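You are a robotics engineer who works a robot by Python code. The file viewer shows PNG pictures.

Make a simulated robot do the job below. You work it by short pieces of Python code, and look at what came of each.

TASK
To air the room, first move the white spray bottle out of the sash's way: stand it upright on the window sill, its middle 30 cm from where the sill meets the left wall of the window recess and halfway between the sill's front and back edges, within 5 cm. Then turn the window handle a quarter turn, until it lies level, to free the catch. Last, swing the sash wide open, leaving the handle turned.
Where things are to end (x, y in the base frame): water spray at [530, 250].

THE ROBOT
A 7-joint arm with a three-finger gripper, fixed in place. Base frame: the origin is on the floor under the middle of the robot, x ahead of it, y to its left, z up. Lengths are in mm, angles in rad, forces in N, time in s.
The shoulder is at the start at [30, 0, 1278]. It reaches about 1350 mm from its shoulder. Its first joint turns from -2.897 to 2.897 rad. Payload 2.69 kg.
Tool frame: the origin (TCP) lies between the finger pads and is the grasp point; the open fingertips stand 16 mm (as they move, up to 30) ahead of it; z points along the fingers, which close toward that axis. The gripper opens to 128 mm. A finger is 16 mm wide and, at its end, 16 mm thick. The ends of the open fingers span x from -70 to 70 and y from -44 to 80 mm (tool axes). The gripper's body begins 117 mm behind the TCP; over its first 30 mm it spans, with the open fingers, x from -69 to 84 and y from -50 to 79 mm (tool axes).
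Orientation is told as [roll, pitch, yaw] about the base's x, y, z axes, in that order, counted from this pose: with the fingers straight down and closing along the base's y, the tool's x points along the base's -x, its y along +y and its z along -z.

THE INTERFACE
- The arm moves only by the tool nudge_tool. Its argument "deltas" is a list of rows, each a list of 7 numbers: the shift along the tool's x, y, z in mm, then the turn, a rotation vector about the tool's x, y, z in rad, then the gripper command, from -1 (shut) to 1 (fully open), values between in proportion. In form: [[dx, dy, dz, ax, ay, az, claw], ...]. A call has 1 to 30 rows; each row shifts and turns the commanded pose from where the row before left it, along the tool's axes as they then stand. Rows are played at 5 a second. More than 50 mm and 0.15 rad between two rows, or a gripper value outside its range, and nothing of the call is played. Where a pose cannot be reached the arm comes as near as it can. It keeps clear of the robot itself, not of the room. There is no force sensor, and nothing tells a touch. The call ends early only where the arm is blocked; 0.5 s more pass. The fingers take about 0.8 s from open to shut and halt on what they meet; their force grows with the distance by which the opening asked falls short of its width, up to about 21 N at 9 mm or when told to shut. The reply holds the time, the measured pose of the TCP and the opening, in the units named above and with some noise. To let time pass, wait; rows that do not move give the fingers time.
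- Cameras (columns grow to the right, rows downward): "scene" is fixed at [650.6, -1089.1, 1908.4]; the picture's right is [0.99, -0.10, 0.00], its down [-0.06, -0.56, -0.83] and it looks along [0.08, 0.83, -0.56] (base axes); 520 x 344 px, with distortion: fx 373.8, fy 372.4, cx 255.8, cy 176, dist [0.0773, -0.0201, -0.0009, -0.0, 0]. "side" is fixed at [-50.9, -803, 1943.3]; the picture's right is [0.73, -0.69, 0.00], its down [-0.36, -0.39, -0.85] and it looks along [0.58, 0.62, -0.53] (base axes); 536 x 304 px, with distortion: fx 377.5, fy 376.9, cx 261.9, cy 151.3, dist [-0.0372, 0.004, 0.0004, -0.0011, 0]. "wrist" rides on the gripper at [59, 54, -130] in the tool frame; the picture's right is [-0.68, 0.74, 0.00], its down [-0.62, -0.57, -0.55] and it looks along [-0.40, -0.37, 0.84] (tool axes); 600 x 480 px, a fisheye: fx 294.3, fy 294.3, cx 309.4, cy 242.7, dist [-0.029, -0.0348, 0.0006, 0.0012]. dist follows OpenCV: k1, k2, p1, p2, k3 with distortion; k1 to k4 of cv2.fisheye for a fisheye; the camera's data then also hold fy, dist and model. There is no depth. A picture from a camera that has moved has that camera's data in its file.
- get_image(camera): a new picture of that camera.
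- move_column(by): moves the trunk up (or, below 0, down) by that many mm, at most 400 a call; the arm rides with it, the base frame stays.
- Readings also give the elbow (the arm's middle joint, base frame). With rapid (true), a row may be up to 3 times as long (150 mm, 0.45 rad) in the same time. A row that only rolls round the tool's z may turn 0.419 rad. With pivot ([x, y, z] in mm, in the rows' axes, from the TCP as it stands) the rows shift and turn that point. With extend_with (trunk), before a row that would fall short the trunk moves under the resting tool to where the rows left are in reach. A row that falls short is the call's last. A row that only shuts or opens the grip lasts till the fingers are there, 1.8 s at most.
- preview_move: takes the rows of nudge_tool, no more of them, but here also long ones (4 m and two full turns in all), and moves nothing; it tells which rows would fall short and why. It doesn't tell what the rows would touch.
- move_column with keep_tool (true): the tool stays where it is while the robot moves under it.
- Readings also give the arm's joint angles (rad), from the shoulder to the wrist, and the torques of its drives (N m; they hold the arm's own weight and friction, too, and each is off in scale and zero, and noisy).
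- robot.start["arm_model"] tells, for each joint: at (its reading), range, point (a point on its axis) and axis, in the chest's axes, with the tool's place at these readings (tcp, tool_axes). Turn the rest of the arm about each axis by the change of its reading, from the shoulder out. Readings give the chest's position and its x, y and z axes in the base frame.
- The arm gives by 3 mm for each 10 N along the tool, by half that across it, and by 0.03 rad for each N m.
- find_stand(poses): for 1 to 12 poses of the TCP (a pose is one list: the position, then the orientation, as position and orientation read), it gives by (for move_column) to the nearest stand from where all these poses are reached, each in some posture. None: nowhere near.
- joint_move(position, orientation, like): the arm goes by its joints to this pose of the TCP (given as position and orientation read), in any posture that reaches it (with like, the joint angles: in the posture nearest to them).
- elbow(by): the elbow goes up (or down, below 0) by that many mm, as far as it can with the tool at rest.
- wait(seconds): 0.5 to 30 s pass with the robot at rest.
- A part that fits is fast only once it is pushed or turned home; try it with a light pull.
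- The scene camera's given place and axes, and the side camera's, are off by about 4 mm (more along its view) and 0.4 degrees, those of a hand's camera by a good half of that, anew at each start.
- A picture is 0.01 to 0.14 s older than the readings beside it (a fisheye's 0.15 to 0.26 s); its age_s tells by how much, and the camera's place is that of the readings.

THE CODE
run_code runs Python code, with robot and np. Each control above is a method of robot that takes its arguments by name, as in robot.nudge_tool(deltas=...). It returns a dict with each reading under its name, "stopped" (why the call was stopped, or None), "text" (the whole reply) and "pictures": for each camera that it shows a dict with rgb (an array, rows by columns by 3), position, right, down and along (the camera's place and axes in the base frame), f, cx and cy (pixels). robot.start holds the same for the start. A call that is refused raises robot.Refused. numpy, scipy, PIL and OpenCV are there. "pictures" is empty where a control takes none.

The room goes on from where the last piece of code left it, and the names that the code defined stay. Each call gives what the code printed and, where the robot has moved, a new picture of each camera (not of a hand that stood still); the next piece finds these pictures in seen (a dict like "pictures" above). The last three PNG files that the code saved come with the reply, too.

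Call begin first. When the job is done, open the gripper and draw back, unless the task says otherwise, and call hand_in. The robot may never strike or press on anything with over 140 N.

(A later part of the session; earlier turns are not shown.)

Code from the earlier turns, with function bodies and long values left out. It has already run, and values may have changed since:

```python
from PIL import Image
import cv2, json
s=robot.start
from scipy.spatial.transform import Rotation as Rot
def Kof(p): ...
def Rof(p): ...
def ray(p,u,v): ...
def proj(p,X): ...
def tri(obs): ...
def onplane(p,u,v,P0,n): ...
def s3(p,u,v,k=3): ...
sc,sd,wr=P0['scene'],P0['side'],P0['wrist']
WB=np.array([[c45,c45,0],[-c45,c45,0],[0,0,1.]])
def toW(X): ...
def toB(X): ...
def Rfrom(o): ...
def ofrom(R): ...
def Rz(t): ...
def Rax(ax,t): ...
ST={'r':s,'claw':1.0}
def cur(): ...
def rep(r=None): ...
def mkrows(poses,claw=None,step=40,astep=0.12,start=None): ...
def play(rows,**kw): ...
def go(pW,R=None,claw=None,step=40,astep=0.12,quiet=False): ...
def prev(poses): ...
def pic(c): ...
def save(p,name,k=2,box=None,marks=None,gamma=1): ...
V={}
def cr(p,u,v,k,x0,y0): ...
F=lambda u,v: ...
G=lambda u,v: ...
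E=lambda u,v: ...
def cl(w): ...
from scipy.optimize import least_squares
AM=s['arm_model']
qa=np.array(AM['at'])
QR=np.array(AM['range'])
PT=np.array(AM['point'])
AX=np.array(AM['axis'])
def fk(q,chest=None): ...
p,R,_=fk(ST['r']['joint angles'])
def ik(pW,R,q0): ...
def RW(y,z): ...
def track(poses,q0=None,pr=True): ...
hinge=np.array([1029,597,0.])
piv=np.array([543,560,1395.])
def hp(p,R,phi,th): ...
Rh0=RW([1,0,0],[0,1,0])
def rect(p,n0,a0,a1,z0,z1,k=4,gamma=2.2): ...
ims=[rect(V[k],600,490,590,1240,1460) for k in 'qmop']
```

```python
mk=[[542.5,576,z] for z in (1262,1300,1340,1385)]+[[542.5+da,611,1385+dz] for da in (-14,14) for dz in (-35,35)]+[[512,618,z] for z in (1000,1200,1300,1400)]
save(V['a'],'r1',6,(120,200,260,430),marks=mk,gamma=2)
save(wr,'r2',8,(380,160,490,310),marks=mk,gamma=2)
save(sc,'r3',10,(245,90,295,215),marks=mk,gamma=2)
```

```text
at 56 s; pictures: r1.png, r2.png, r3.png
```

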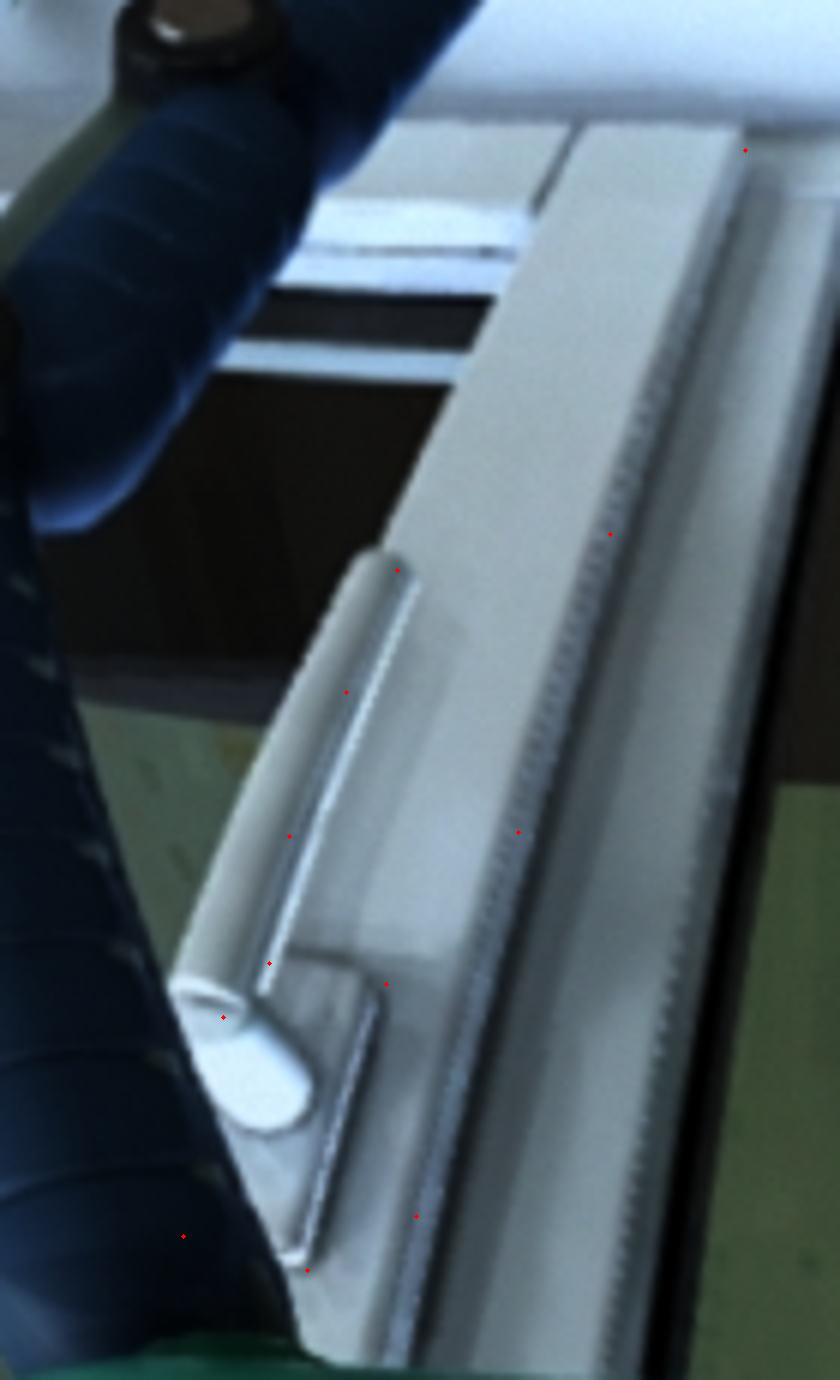

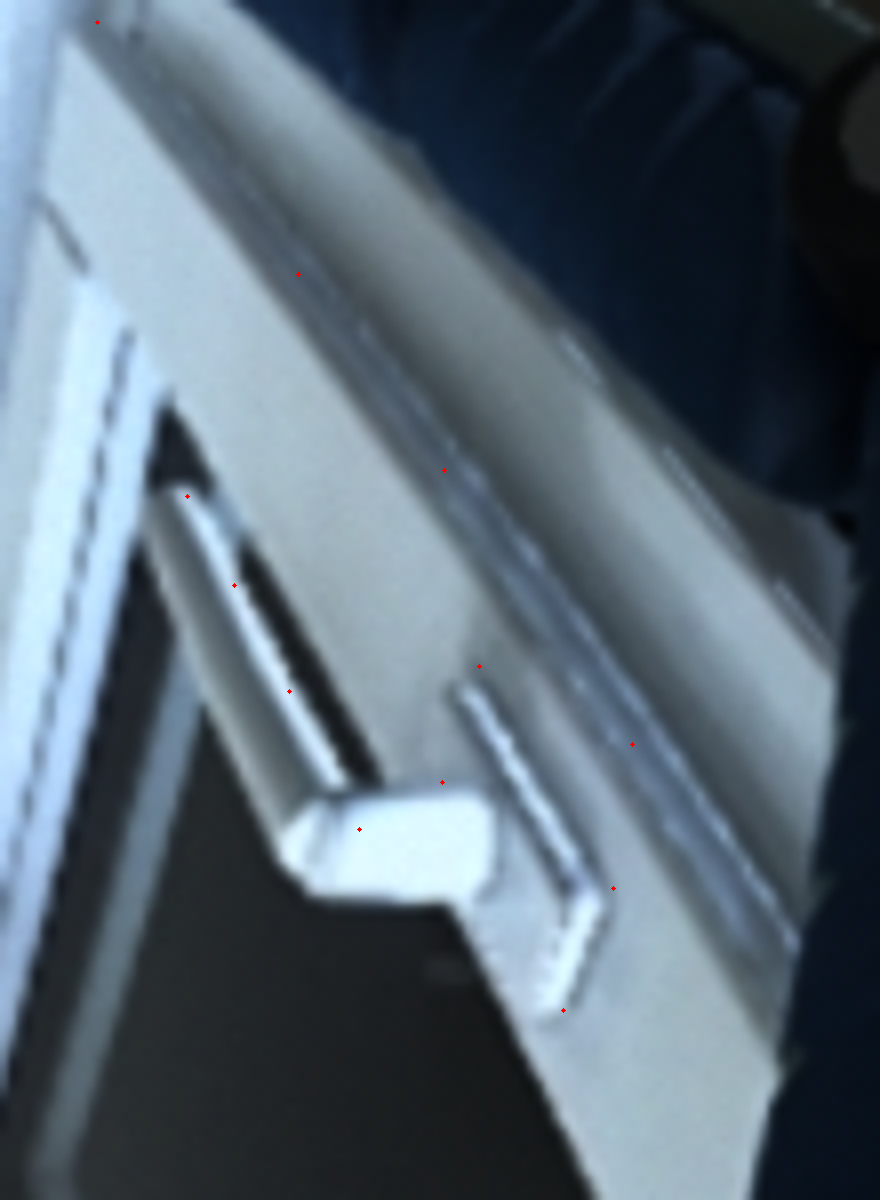

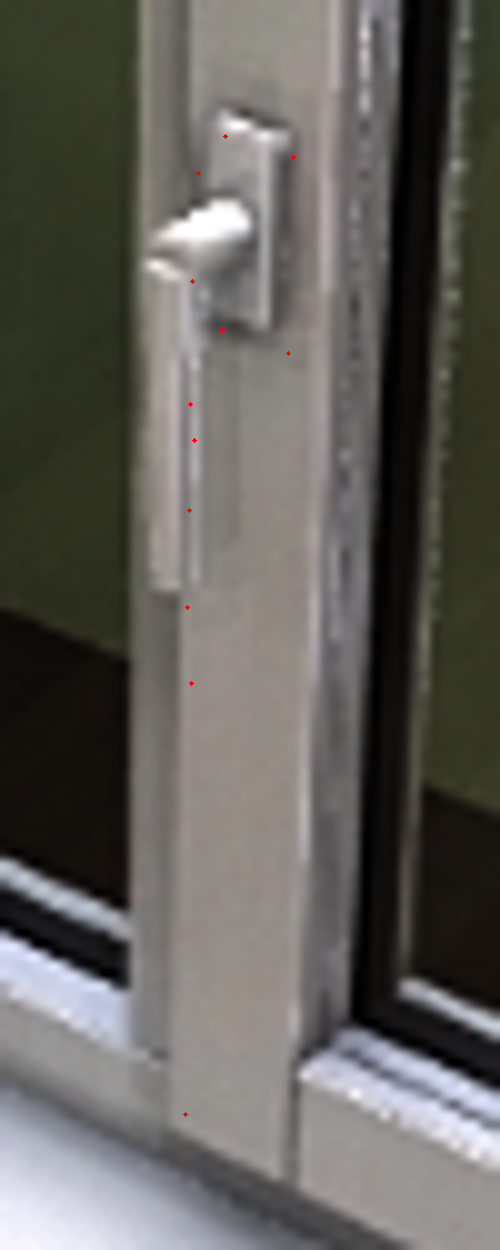

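```python
piv=np.array([542.5,572,1386.])
go([536,500,1304],Rh0,claw=cl(75))
go([536,562,1304],Rh0,step=15)
play([[0,0,0,0,0,0,cl(75)]]);rep()
V['r']=pic('wrist')
mk=[[542.5,572,z] for z in (1262,1300,1340,1386)]
save(V['r'],'r1',3,(150,0,500,350),marks=mk,gamma=2)
Image.fromarray(rect(V['r'],572,490,600,1240,1440)).save('r2.png')
save(pic('scene'),'r3',7,(200,80,300,200))
```

```text
t 56.9 W [ 536.9  500.7 1304.9] B [733.7, -25.6, 1304.9] o [0.249, 1.566, -2.102] w 75.4 stop None
   q [0.419, 0.007, 0.834, 1.719, 1.874, 1.372, 0.55] tq [0.79, -29.44, -29.43, -13.23, 0.95, 1.56, -0.03] elbowW [ 241.  105. 1706.] trunk [-229.0, 121.0]
t 58.4 W [ 536.   562.4 1304.5] B [776.7, 18.7, 1304.5] o [1.686, 1.562, -0.67] w 75.4 stop None
   q [0.314, 0.047, 0.827, 1.67, 1.972, 1.312, 0.534] tq [1.83, -31.11, -30.23, -13.38, 0.96, 1.8, -0.05] elbowW [ 245.  136. 1698.] trunk [-229.0, 121.0]
t 58.6 W [ 536.   562.4 1304.4] B [776.7, 18.7, 1304.4] o [1.661, 1.563, -0.695] w 75.4 stop None
   q [0.314, 0.047, 0.827, 1.67, 1.972, 1.312, 0.534] tq [0.54, -30.94, -30.45, -14.16, 0.9, 1.82, -0.1] elbowW [ 245.  136. 1698.] trunk [-229.0, 121.0]
at 59 s; pictures: scene, wrist, side, r1.png, r2.png, r3.png
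```

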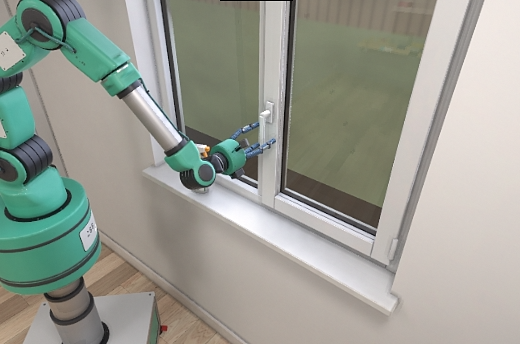

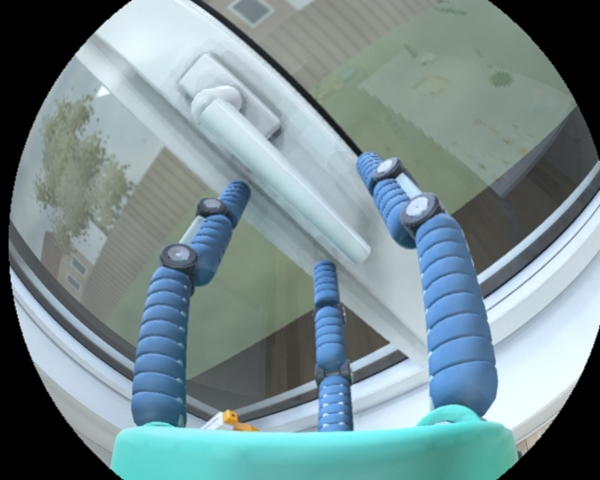

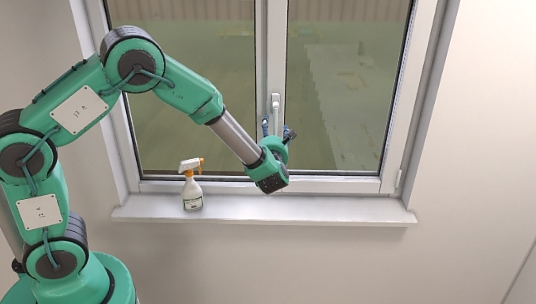

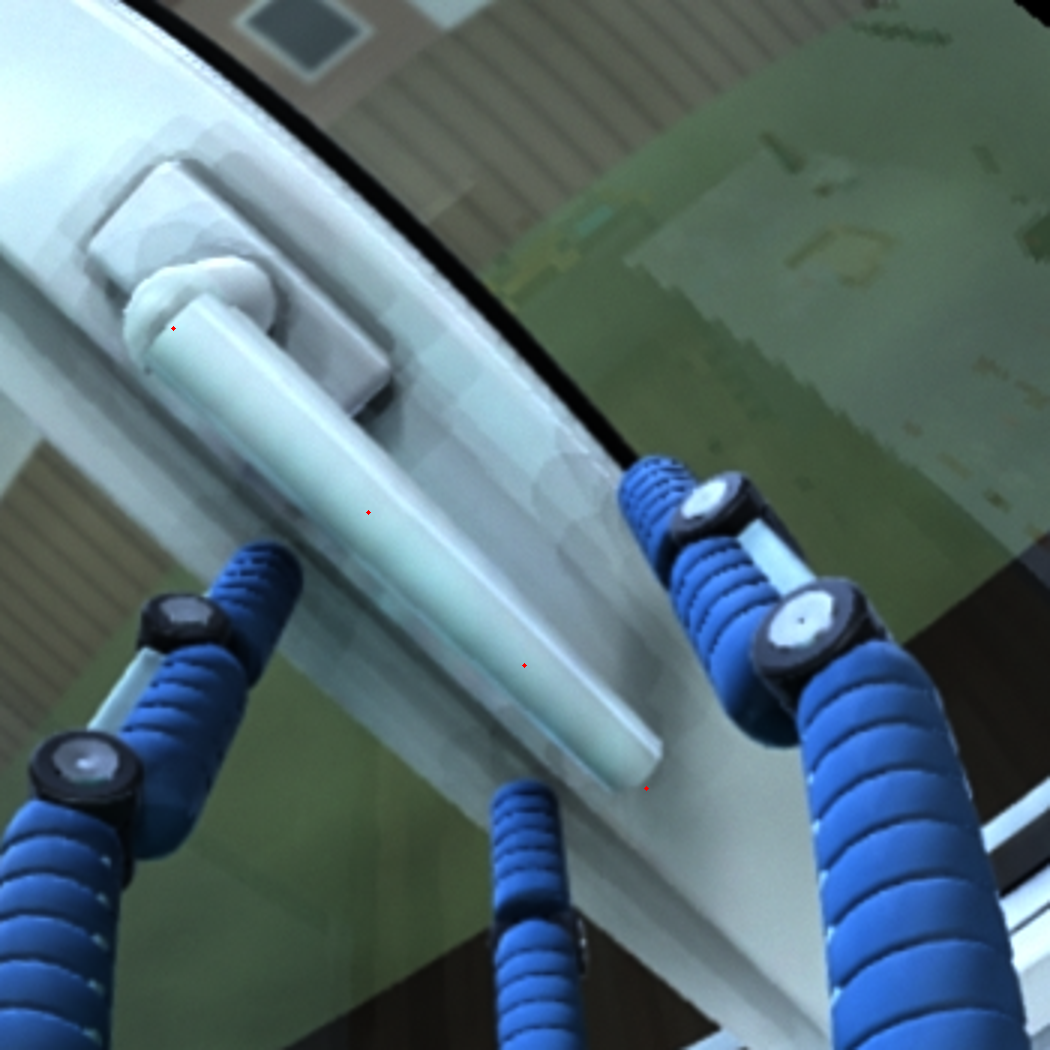

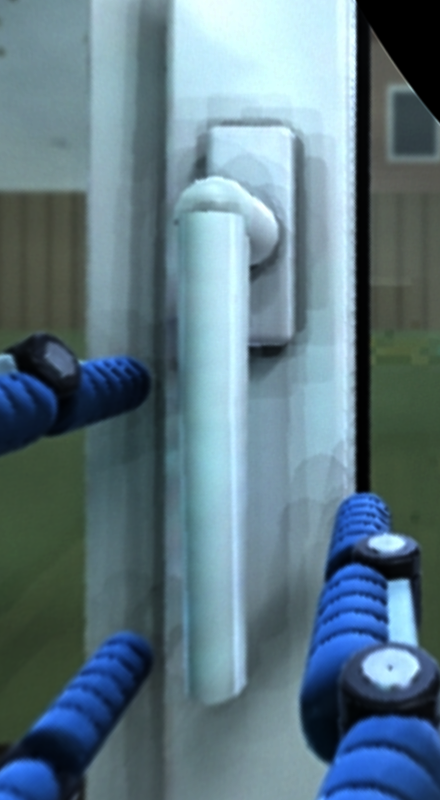

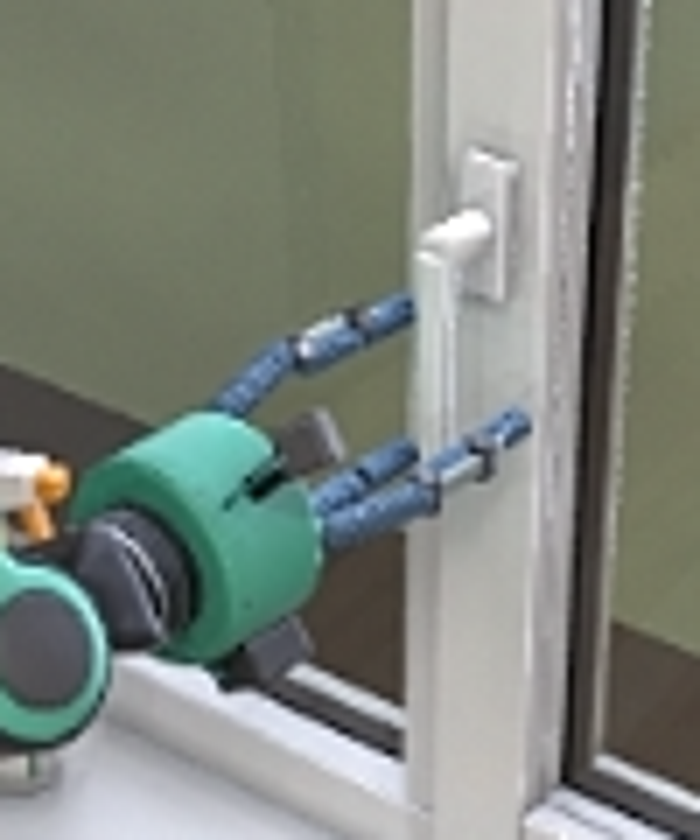

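```python
play([[0,1.8,0,0,0,0,cl(55)]]+[[0,0,0,0,0,0,cl(w)] for w in (44,36,30,24,18)]+[[0,0,0,0,0,0,-1]]*2);rep()
V['s']=pic('wrist')
save(V['s'],'r1',3,(150,0,500,350),marks=mk,gamma=2)
# force estimate helper from joint torques
def jac(q):
    p,R,_=fk(q);J=np.zeros((6,7))
    for i in range(7):
        d=np.array(q,float);d[i]+=1e-4;p1,R1,_=fk(d);J[:3,i]=(p1-p)/1e-4/1000;J[3:,i]=Rot.from_matrix(R1@R.T).as_rotvec()/1e-4
    return J
```

```text
t 61.2 W [ 538.   562.3 1303. ] B [778.0, 17.2, 1303.0] o [1.346, 1.567, -1.015] w 26.9 stop None
   q [0.316, 0.049, 0.826, 1.669, 1.972, 1.309, 0.541] tq [-1.67, -32.6, -30.99, -11.71, -0.55, 3.1, -0.11] elbowW [ 250.  138. 1699.] trunk [-229.0, 121.0]
at 61 s; pictures: scene, wrist, side, r1.png
```

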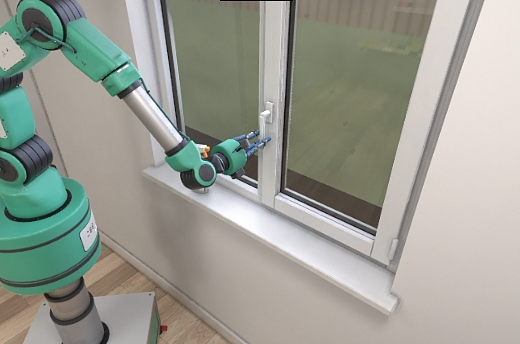

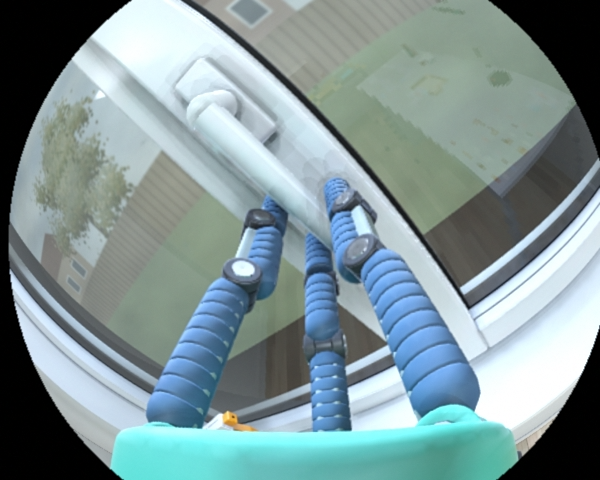

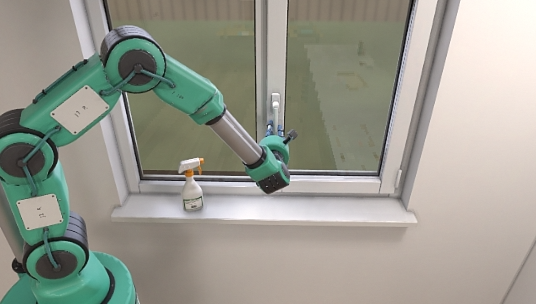

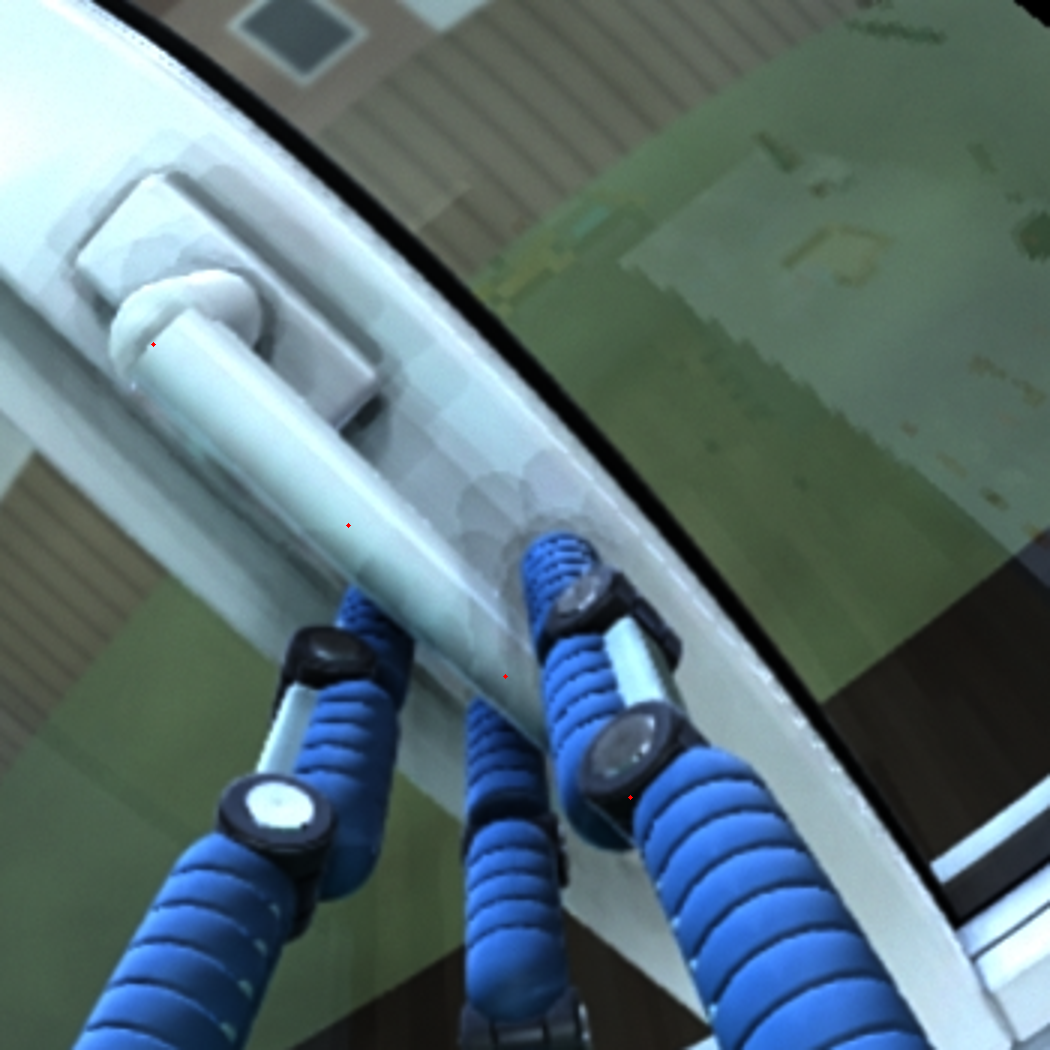

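```python
q_free=np.array([0.314,0.047,0.827,1.67,1.972,1.312,0.534]);t_free=np.array([1.05,-31.0,-30.3,-13.7,0.93,1.8,-0.06])
def wristF(r=None):
    # force from J1,J5,J6 (gravity of the hand taken out), J7 torque
    r=r or ST['r'];q=np.array(r['joint angles']);t=np.array(r['joint torques'])-np.array([1.0,0,0,0,-0.2,-0.1,-0.02])
    J=jac(q);p,R,pts=fk(q);g=J[2]*7.6
    idx=[0,4,5];A=J[:3,idx].T;b=(t-g*np.array([0,0,0,0,1,1,0]))[idx]
    w=np.array([1/0.5,1/0.12,1/0.12]);F=np.linalg.lstsq(np.vstack([A*w[:,None],np.eye(3)/60]),np.r_[b*w,0,0,0],rcond=None)[0]
    return 'F_W',toW(F).round(1),'Mz',round(t[6],2)
print(wristF({'joint angles':q_free,'joint torques':t_free}),wristF())
pH0,RH0=cur();pvt=[float(x) for x in RH0.T@(toB([543,572,1386])-pH0)];print(pvt)
phi=0
for i in range(2):
    play([[0,0,0,0,0,-0.025,-1]]*2,pivot=pvt);phi+=0.05;rep();print(wristF())
V['t']=pic('wrist')
Image.fromarray(np.hstack([rect(V[k],572,490,600,1240,1440) for k in 'st'])).save('r2.png')
```

```text
('F_W', array([ 0.1, -0. ,  0.4]), 'Mz', np.float64(-0.04)) ('F_W', array([-7. , -2.2,  1.5]), 'Mz', np.float64(-0.09))
[82.98918419487725, 5.293595281356448, 9.662529635942972]
t 61.9 W [ 538.  562. 1303.] B [777.8, 17.0, 1303.0] o [1.612, 1.551, -0.739] w 26.9 stop None
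   q [0.318, 0.054, 0.826, 1.662, 1.963, 1.316, 0.529] tq [3.88, -31.56, -32.93, -16.45, 2.3, 0.79, -1.01] elbowW [ 250.  137. 1697.] trunk [-229.0, 121.0]
('F_W', array([ 6.2,  0.9, -0.1]), 'Mz', np.float64(-0.99))
t 62.5 W [ 538.   561.6 1303.5] B [777.5, 16.7, 1303.5] o [1.561, 1.507, -0.786] w 28.4 stop None
   q [0.321, 0.054, 0.829, 1.655, 1.955, 1.318, 0.492] tq [10.08, -30.64, -33.47, -19.95, 4.71, -1.82, -1.15] elbowW [ 250.  138. 1698.] trunk [-229.0, 121.0]
('F_W', array([18.6,  1.9, -3.3]), 'Mz', np.float64(-1.13))
at 63 s; pictures: scene, wrist, side, r2.png
```

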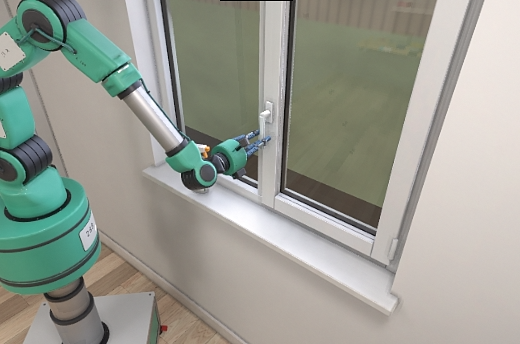

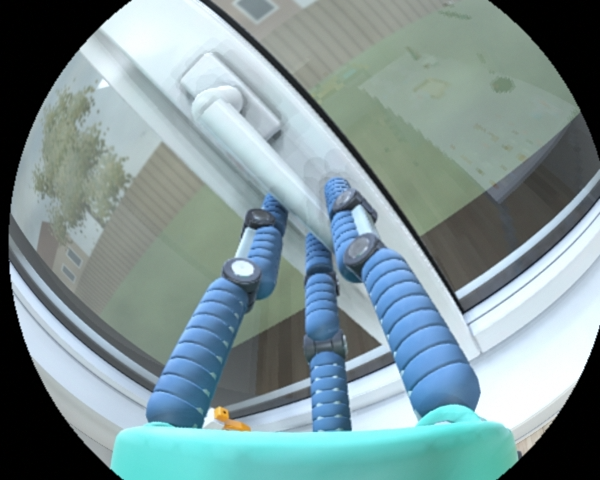

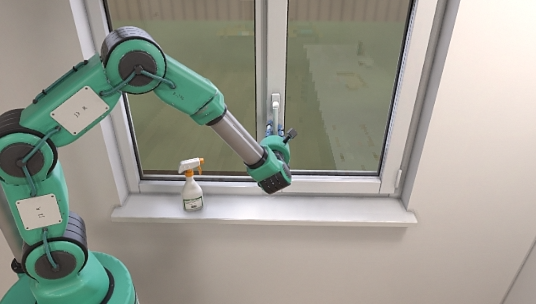

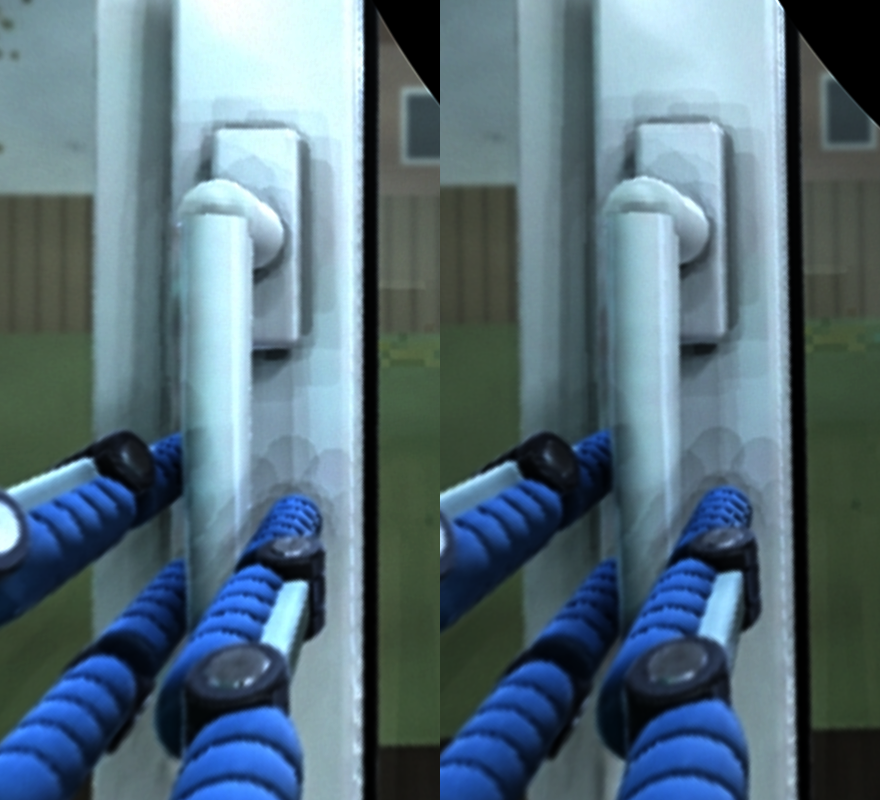

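```python
for i in range(4):
    play([[0,0,0,0,0,0.025,-1]]*2,pivot=pvt);phi-=0.05;rep();print(phi,wristF())
V['u']=pic('wrist')
Image.fromarray(np.hstack([rect(V[k],572,490,600,1240,1440) for k in 'stu'])).save('r2.png')
```

```text
t 63.2 W [ 537.8  562.3 1304.1] B [777.9, 17.3, 1304.1] o [1.635, 1.53, -0.715] w 28.4 stop None
   q [0.319, 0.054, 0.829, 1.66, 1.962, 1.319, 0.51] tq [3.65, -31.16, -31.59, -14.98, 1.95, 0.46, -0.48] elbowW [ 248.  136. 1697.] trunk [-229.0, 121.0]
0.05 ('F_W', array([ 5.7,  0.9, -1.8]), 'Mz', np.float64(-0.46))
t 63.8 W [ 537.9  562.2 1304.2] B [777.9, 17.2, 1304.2] o [1.581, 1.564, -0.781] w 27.0 stop None
   q [0.318, 0.051, 0.826, 1.669, 1.97, 1.312, 0.539] tq [-1.71, -30.3, -28.84, -11.18, -0.89, 2.56, -0.02] elbowW [ 249.  138. 1699.] trunk [-229.0, 121.0]
0.0 ('F_W', array([-7.1, -2.2, -0.8]), 'Mz', np.float64(0.0))
t 64.4 W [ 539.1  561.7 1305.1] B [778.4, 16.0, 1305.1] o [-1.577, 1.543, 2.346] w 27.7 stop None
   q [0.316, 0.049, 0.82, 1.674, 1.972, 1.311, 0.571] tq [-5.73, -31.48, -27.22, -8.52, -2.75, 5.14, 0.41] elbowW [ 250.  136. 1700.] trunk [-229.0, 121.0]
-0.05 ('F_W', array([-17.8,  -5.6,   3.5]), 'Mz', np.float64(0.43))
t 65.0 W [ 537.2  562.1 1304.9] B [777.3, 17.6, 1304.9] o [-1.553, 1.491, 2.359] w 29.2 stop None
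   q [0.312, 0.044, 0.815, 1.688, 1.984, 1.304, 0.618] tq [-12.62, -31.83, -25.96, -3.24, -6.07, 7.04, 0.16] elbowW [ 244.  138. 1704.] trunk [-229.0, 121.0]
-0.1 ('F_W', array([-31.8,  -7. ,   3.2]), 'Mz', np.float64(0.18))
at 65 s; pictures: scene, wrist, side, r2.png
```

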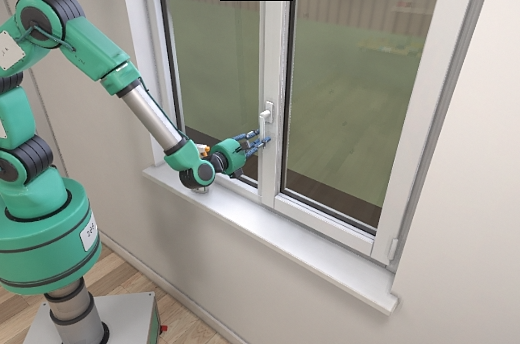

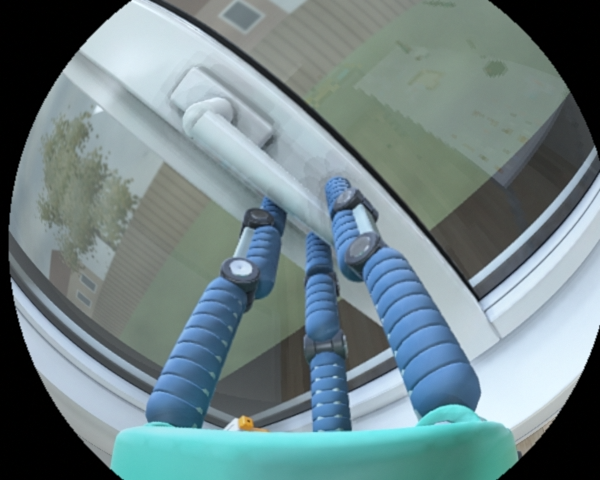

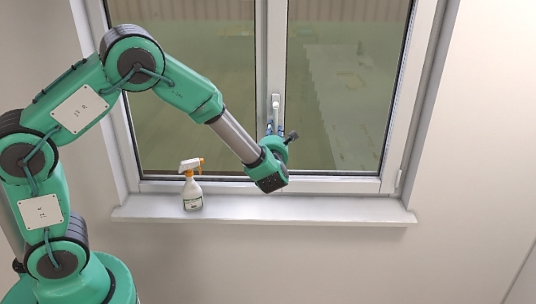

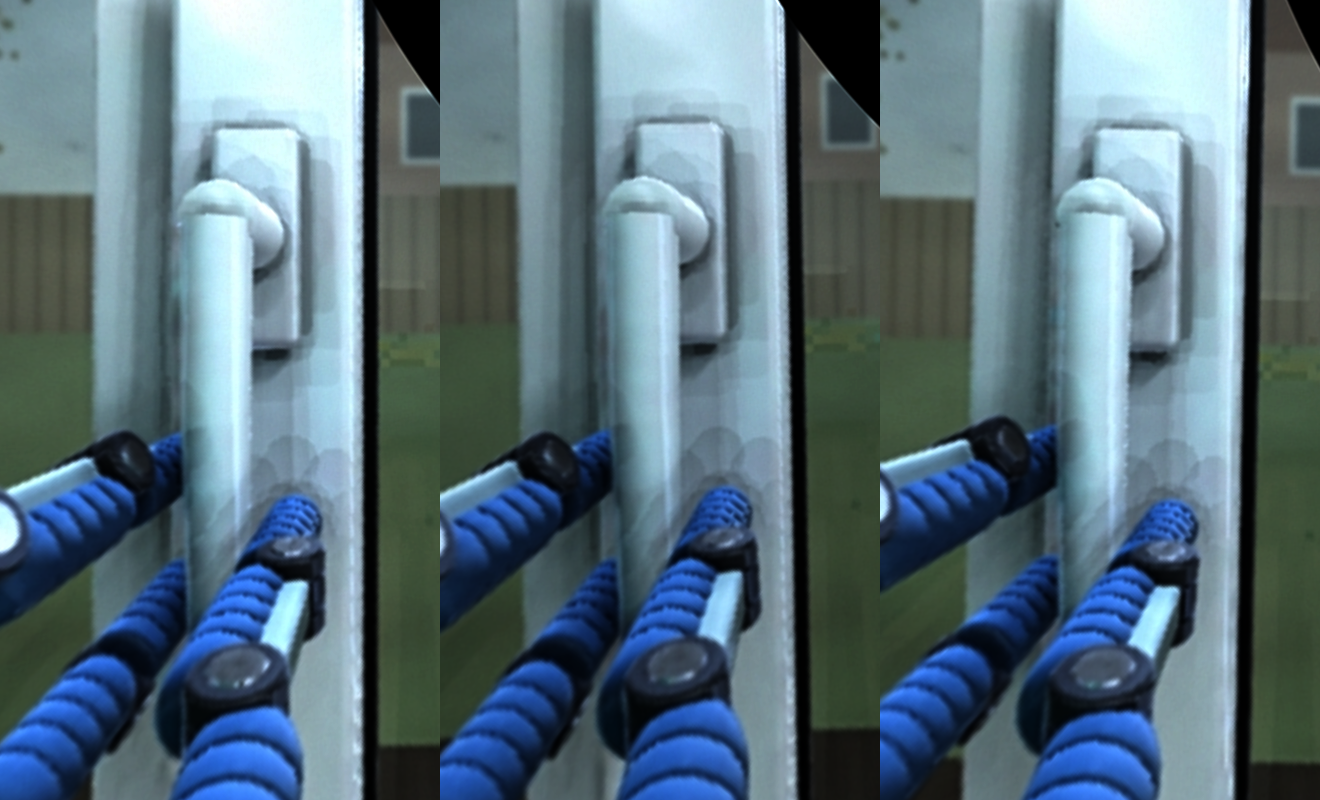

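```python
play([[0,0,0,0,0,-0.025,-1]]*4,pivot=pvt);phi=0
play([[0,1.5,0,0,0,0,cl(45)],[-12,0,0,0,0,0,cl(45)],[0,0,0,0,0,0,cl(34)],[0,0,0,0,0,0,cl(26)],[0,0,0,0,0,0,-1],[0,0,0,0,0,0,-1]]);rep();print(wristF())
pH0,RH0=cur()
V['s']=pic('wrist')
lead=0
for i in range(5):
    play([[0,2.5,0,0,0,0,-1]]);lead+=2.5;rep();f=wristF();print(lead,f)
    if abs(f[1][0])>40 or np.linalg.norm(cur()[0]-pH0)>5: break
V['t']=pic('wrist')
Image.fromarray(np.hstack([rect(V[k],572,490,600,1240,1440) for k in 'st'])).save('r2.png')
```

```text
t 67.7 W [ 539.7  562.6 1290.9] B [779.4, 16.2, 1290.9] o [0.494, 1.566, -1.866] w 26.8 stop None
   q [0.318, 0.066, 0.833, 1.662, 1.972, 1.316, 0.527] tq [0.99, -32.58, -30.52, -12.81, 0.39, 2.5, -0.04] elbowW [ 255.  140. 1695.] trunk [-229.0, 121.0]
('F_W', array([-2.8, -2.9,  1.5]), 'Mz', np.float64(-0.02))
t 68.1 W [ 539.7  562.6 1290.9] B [779.4, 16.2, 1290.9] o [0.471, 1.568, -1.888] w 26.8 stop None
   q [0.318, 0.068, 0.831, 1.662, 1.972, 1.316, 0.529] tq [3.32, -31.23, -32.52, -16.03, 2.22, 1.22, -0.04] elbowW [ 256.  141. 1694.] trunk [-229.0, 121.0]
2.5 ('F_W', array([5.3, 1.1, 1. ]), 'Mz', np.float64(-0.02))
t 68.5 W [ 539.7  562.6 1290.9] B [779.5, 16.2, 1290.9] o [0.41, 1.567, -1.946] w 26.8 stop None
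   q [0.318, 0.07, 0.831, 1.66, 1.969, 1.318, 0.529] tq [8.38, -32.15, -34.26, -17.9, 3.99, 0.41, 0.04] elbowW [ 256.  141. 1694.] trunk [-229.0, 121.0]
5.0 ('F_W', array([12.4, -1.3,  1.8]), 'Mz', np.float64(0.06))
t 68.8 W [ 539.8  562.6 1290.9] B [779.5, 16.1, 1290.9] o [0.445, 1.565, -1.914] w 26.8 stop None
   q [0.319, 0.072, 0.831, 1.658, 1.967, 1.318, 0.531] tq [10.27, -31.5, -34.88, -19.04, 4.78, -0.23, 0.01] elbowW [ 259.  141. 1691.] trunk [-229.0, 121.0]
7.5 ('F_W', array([16.1, -1.1,  1.3]), 'Mz', np.float64(0.03))
t 69.3 W [ 539.9  562.6 1290.9] B [779.6, 16.1, 1290.9] o [0.509, 1.566, -1.843] w 26.8 stop None
   q [0.321, 0.077, 0.829, 1.653, 1.96, 1.321, 0.534] tq [13.59, -31.41, -37.06, -23.72, 7.33, -1.9, -0.04] elbowW [ 256.  139. 1692.] trunk [-229.0, 121.0]
10.0 ('F_W', array([27.1,  4. ,  1. ]), 'Mz', np.float64(-0.02))
t 69.8 W [ 540.1  562.6 1290.9] B [779.7, 15.9, 1290.9] o [0.68, 1.566, -1.666] w 26.8 stop None
   q [0.321, 0.079, 0.827, 1.651, 1.955, 1.323, 0.536] tq [15.65, -32.08, -38.74, -24.78, 8.16, -3.28, 0.15] elbowW [ 258.  143. 1691.] trunk [-229.0, 121.0]
12.5 ('F_W', array([32.2,  5.4, -1.6]), 'Mz', np.float64(0.17))
at 70 s; pictures: scene, wrist, side, r2.png
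```

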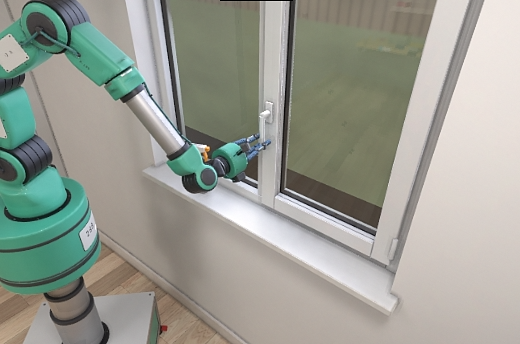

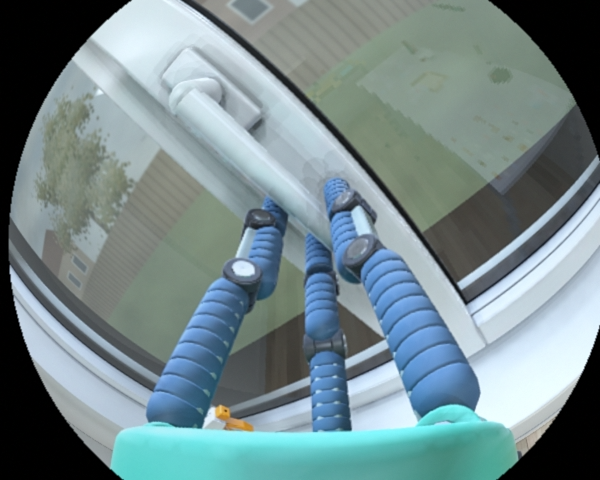

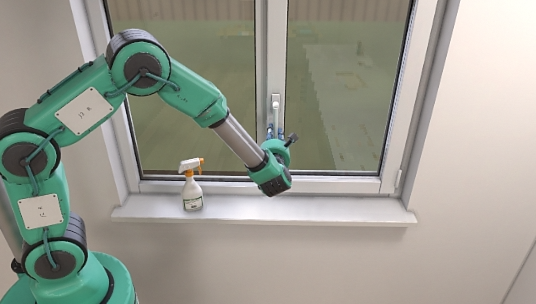

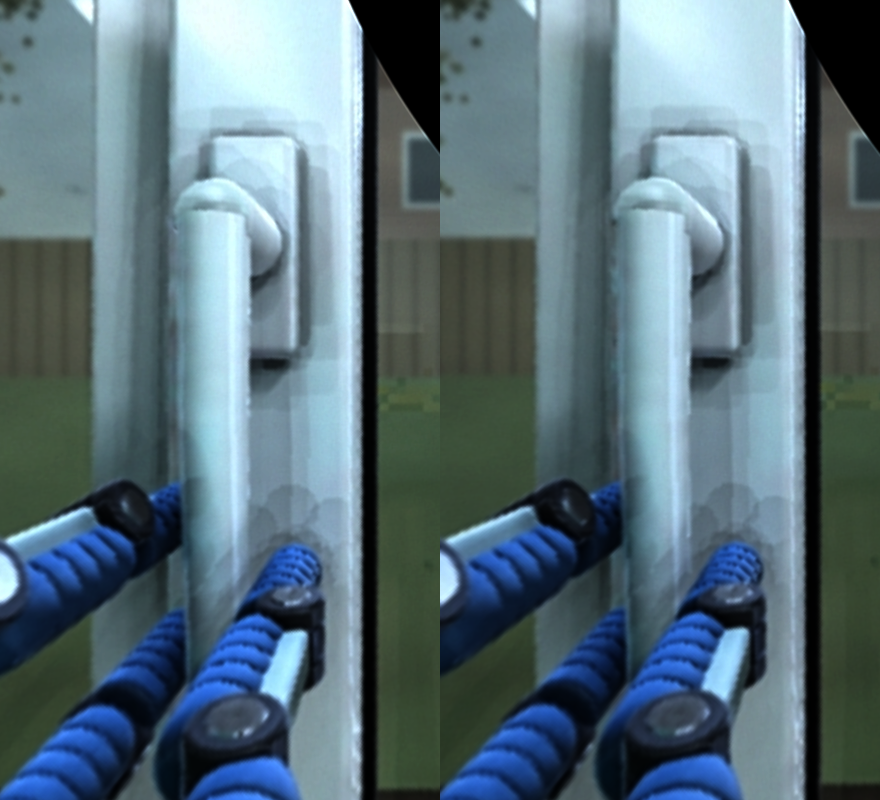

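```python
play([[0,-6,0,0,0,0,-1],[0,-6.5,0,0,0,0,-1]]);lead=0;rep();print(wristF())
for i in range(5):
    play([[0,-2.5,0,0,0,0,-1]]);lead-=2.5;rep();f=wristF();print(lead,f)
    if abs(f[1][0])>34 or np.linalg.norm(cur()[0]-pH0)>5: break
V['t']=pic('wrist')
Image.fromarray(np.hstack([rect(V[k],572,490,600,1240,1440) for k in 'st'])).save('r2.png')
```

```text
t 70.5 W [ 539.2  563.8 1291.1] B [779.9, 17.4, 1291.1] o [1.06, 1.565, -1.295] w 26.8 stop None
   q [0.318, 0.07, 0.831, 1.66, 1.97, 1.318, 0.525] tq [0.09, -33.41, -31.01, -12.22, 0.36, 3.08, -0.01] elbowW [ 258.  139. 1692.] trunk [-229.0, 121.0]
('F_W', array([-4. , -2.4,  3.3]), 'Mz', np.float64(0.01))
t 70.9 W [ 539.   563.8 1291.1] B [779.8, 17.5, 1291.1] o [1.05, 1.566, -1.309] w 26.8 stop None
   q [0.316, 0.068, 0.831, 1.662, 1.972, 1.318, 0.524] tq [-3.1, -33.81, -29.02, -10.51, -1.23, 3.89, 0.08] elbowW [ 253.  140. 1692.] trunk [-229.0, 121.0]
-2.5 ('F_W', array([-10.5,  -3.1,   2.8]), 'Mz', np.float64(0.1))
t 71.4 W [ 539.   563.7 1291.1] B [779.7, 17.5, 1291.1] o [1.005, 1.565, -1.359] w 26.8 stop None
   q [0.314, 0.063, 0.833, 1.667, 1.979, 1.314, 0.522] tq [-7.63, -33.41, -27.99, -6.87, -3.63, 5.45, -0.03] elbowW [ 252.  138. 1693.] trunk [-229.0, 121.0]
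-5.0 ('F_W', array([-20.9,  -5.3,   3.2]), 'Mz', np.float64(-0.01))
t 71.8 W [ 538.9  563.8 1291.1] B [779.7, 17.6, 1291.1] o [0.97, 1.568, -1.397] w 26.8 stop None
   q [0.314, 0.061, 0.834, 1.669, 1.983, 1.312, 0.52] tq [-10.31, -33.6, -27.59, -5.87, -4.5, 6.22, 0.04] elbowW [ 251.  139. 1695.] trunk [-229.0, 121.0]
-7.5 ('F_W', array([-25.1,  -4.4,   4. ]), 'Mz', np.float64(0.06))
t 72.2 W [ 538.7  563.6 1291.1] B [779.5, 17.6, 1291.1] o [0.861, 1.566, -1.51] w 26.8 stop None
   q [0.312, 0.059, 0.834, 1.67, 1.986, 1.311, 0.518] tq [-12.73, -34.44, -26.28, -4.21, -5.98, 7.16, -0.07] elbowW [ 251.  139. 1694.] trunk [-229.0, 121.0]
-10.0 ('F_W', array([-31.5,  -6.5,   4.2]), 'Mz', np.float64(-0.05))
t 72.6 W [ 538.8  563.  1291.1] B [779.1, 17.1, 1291.1] o [-0.406, 1.566, -2.781] w 26.3 stop None
   q [0.311, 0.054, 0.836, 1.676, 1.993, 1.307, 0.518] tq [-16.25, -34.69, -25.49, -1.51, -7.82, 8.72, -0.08] elbowW [ 250.  137. 1696.] trunk [-229.0, 121.0]
-12.5 ('F_W', array([-40.3,  -8.9,   5.8]), 'Mz', np.float64(-0.06))
at 73 s; pictures: scene, wrist, side, r2.png
```

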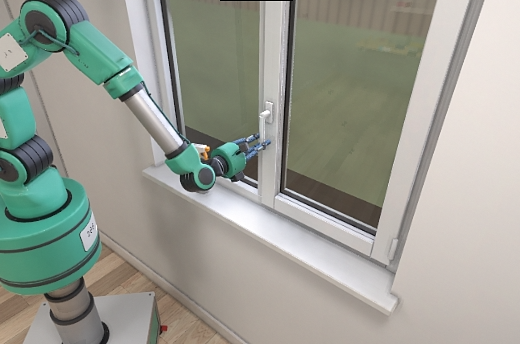

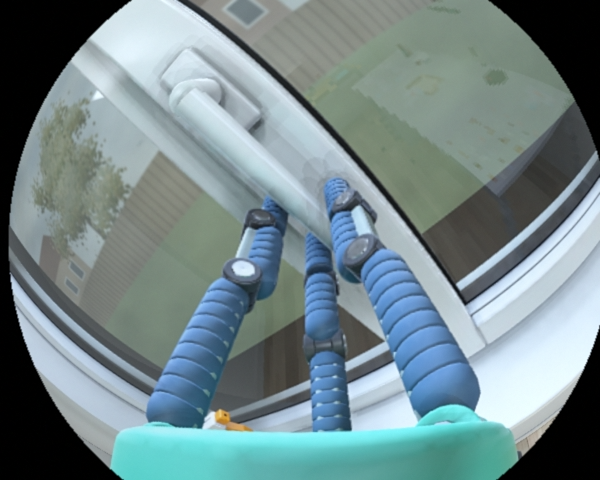

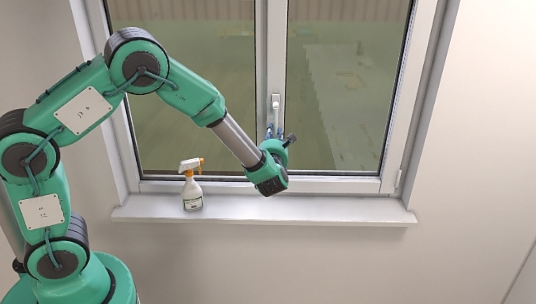

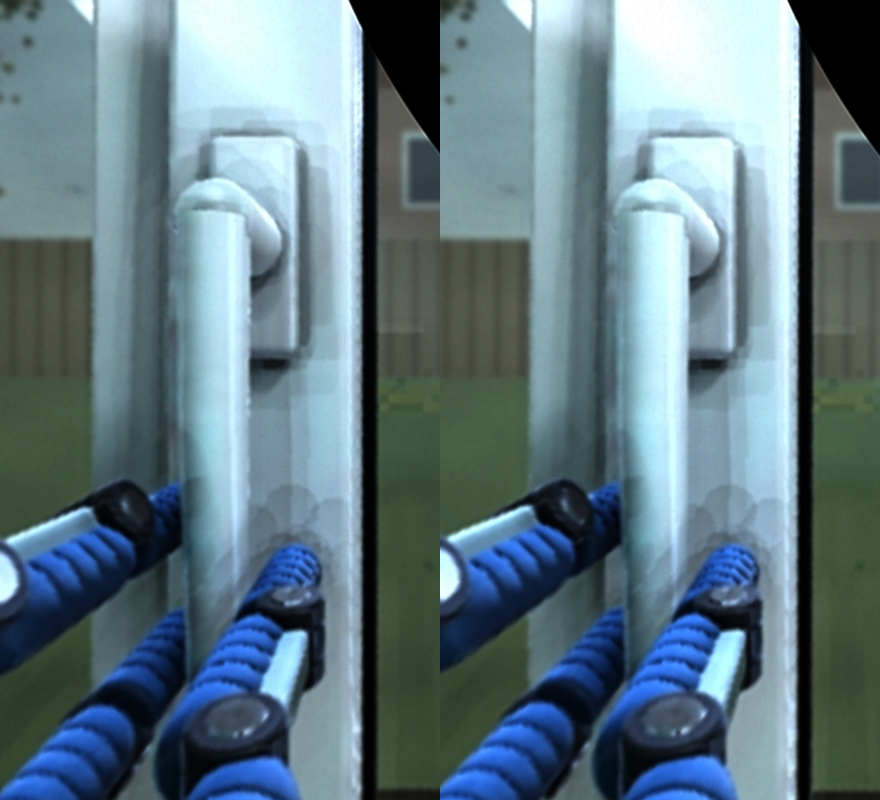

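```python
play([[0,6,0,0,0,0,-1],[0,6.5,0,0,0,0,-1],[0,5,0,0,0,0,-1],[0,5,0,0,0,0,-1]]);lead=10;rep();print(wristF())
for i in range(6):
    play([[0,2.0,0,0,0,0,-1]]);lead+=2;rep();f=wristF();print(lead,f)
    if abs(f[1][0])>48 or np.linalg.norm(cur()[0]-pH0)>4: break
V['t']=pic('wrist')
Image.fromarray(np.hstack([rect(V[k],572,490,600,1240,1440) for k in 'st'])).save('r2.png')
```

```text
t 73.6 W [ 539.4  562.9 1291.1] B [779.4, 16.6, 1291.1] o [0.007, 1.567, -2.346] w 27.1 stop None
   q [0.319, 0.077, 0.827, 1.655, 1.962, 1.321, 0.534] tq [14.09, -33.49, -39.7, -24.0, 7.83, -1.72, -0.01] elbowW [ 255.  139. 1692.] trunk [-229.0, 121.0]
('F_W', array([28.4,  4.4,  2.5]), 'Mz', np.float64(0.01))
t 73.9 W [ 539.4  562.9 1291.1] B [779.4, 16.6, 1291.1] o [-0.047, 1.566, -2.394] w 27.1 stop None
   q [0.321, 0.079, 0.826, 1.653, 1.957, 1.321, 0.538] tq [16.0, -33.11, -39.7, -25.34, 8.46, -2.43, -0.08] elbowW [ 259.  137. 1692.] trunk [-229.0, 121.0]
12 ('F_W', array([31.7,  4.1,  1.5]), 'Mz', np.float64(-0.06))
t 74.4 W [ 540.9  563.8 1289.7] B [781.2, 16.2, 1289.7] o [1.131, 1.559, -1.213] w 27.1 stop None
   q [0.323, 0.082, 0.826, 1.648, 1.95, 1.323, 0.529] tq [17.74, -32.18, -39.8, -26.29, 9.71, -2.33, 0.31] elbowW [ 262.  140. 1692.] trunk [-229.0, 121.0]
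14 ('F_W', array([35.4,  4.6,  4.3]), 'Mz', np.float64(0.33))
t 75.0 W [ 541.4  563.1 1291.8] B [781.0, 15.3, 1291.8] o [1.253, 1.552, -1.089] w 27.1 stop None
   q [0.325, 0.084, 0.826, 1.644, 1.948, 1.323, 0.525] tq [18.97, -32.16, -39.94, -26.76, 10.29, -2.72, 0.33] elbowW [ 262.  140. 1692.] trunk [-229.0, 121.0]
16 ('F_W', array([37.9,  4.8,  4.3]), 'Mz', np.float64(0.35))
t 75.4 W [ 541.4  563.2 1291.9] B [781.1, 15.4, 1291.9] o [1.374, 1.542, -0.966] w 27.1 stop None
   q [0.325, 0.087, 0.826, 1.641, 1.944, 1.325, 0.518] tq [20.72, -31.0, -39.35, -26.76, 10.65, -3.91, 0.76] elbowW [ 262.  138. 1691.] trunk [-229.0, 121.0]
18 ('F_W', array([41.2,  4.9,  1.3]), 'Mz', np.float64(0.78))
t 75.9 W [ 543.8  563.  1291.3] B [782.6, 13.6, 1291.3] o [1.435, 1.534, -0.908] w 27.1 stop None
   q [0.326, 0.089, 0.826, 1.635, 1.943, 1.326, 0.511] tq [20.32, -31.47, -39.73, -28.26, 11.24, -4.53, 0.94] elbowW [ 263.  140. 1691.] trunk [-229.0, 121.0]
20 ('F_W', array([44.1,  8.7,  0.7]), 'Mz', np.float64(0.96))
at 76 s; pictures: scene, wrist, side, r2.png
```

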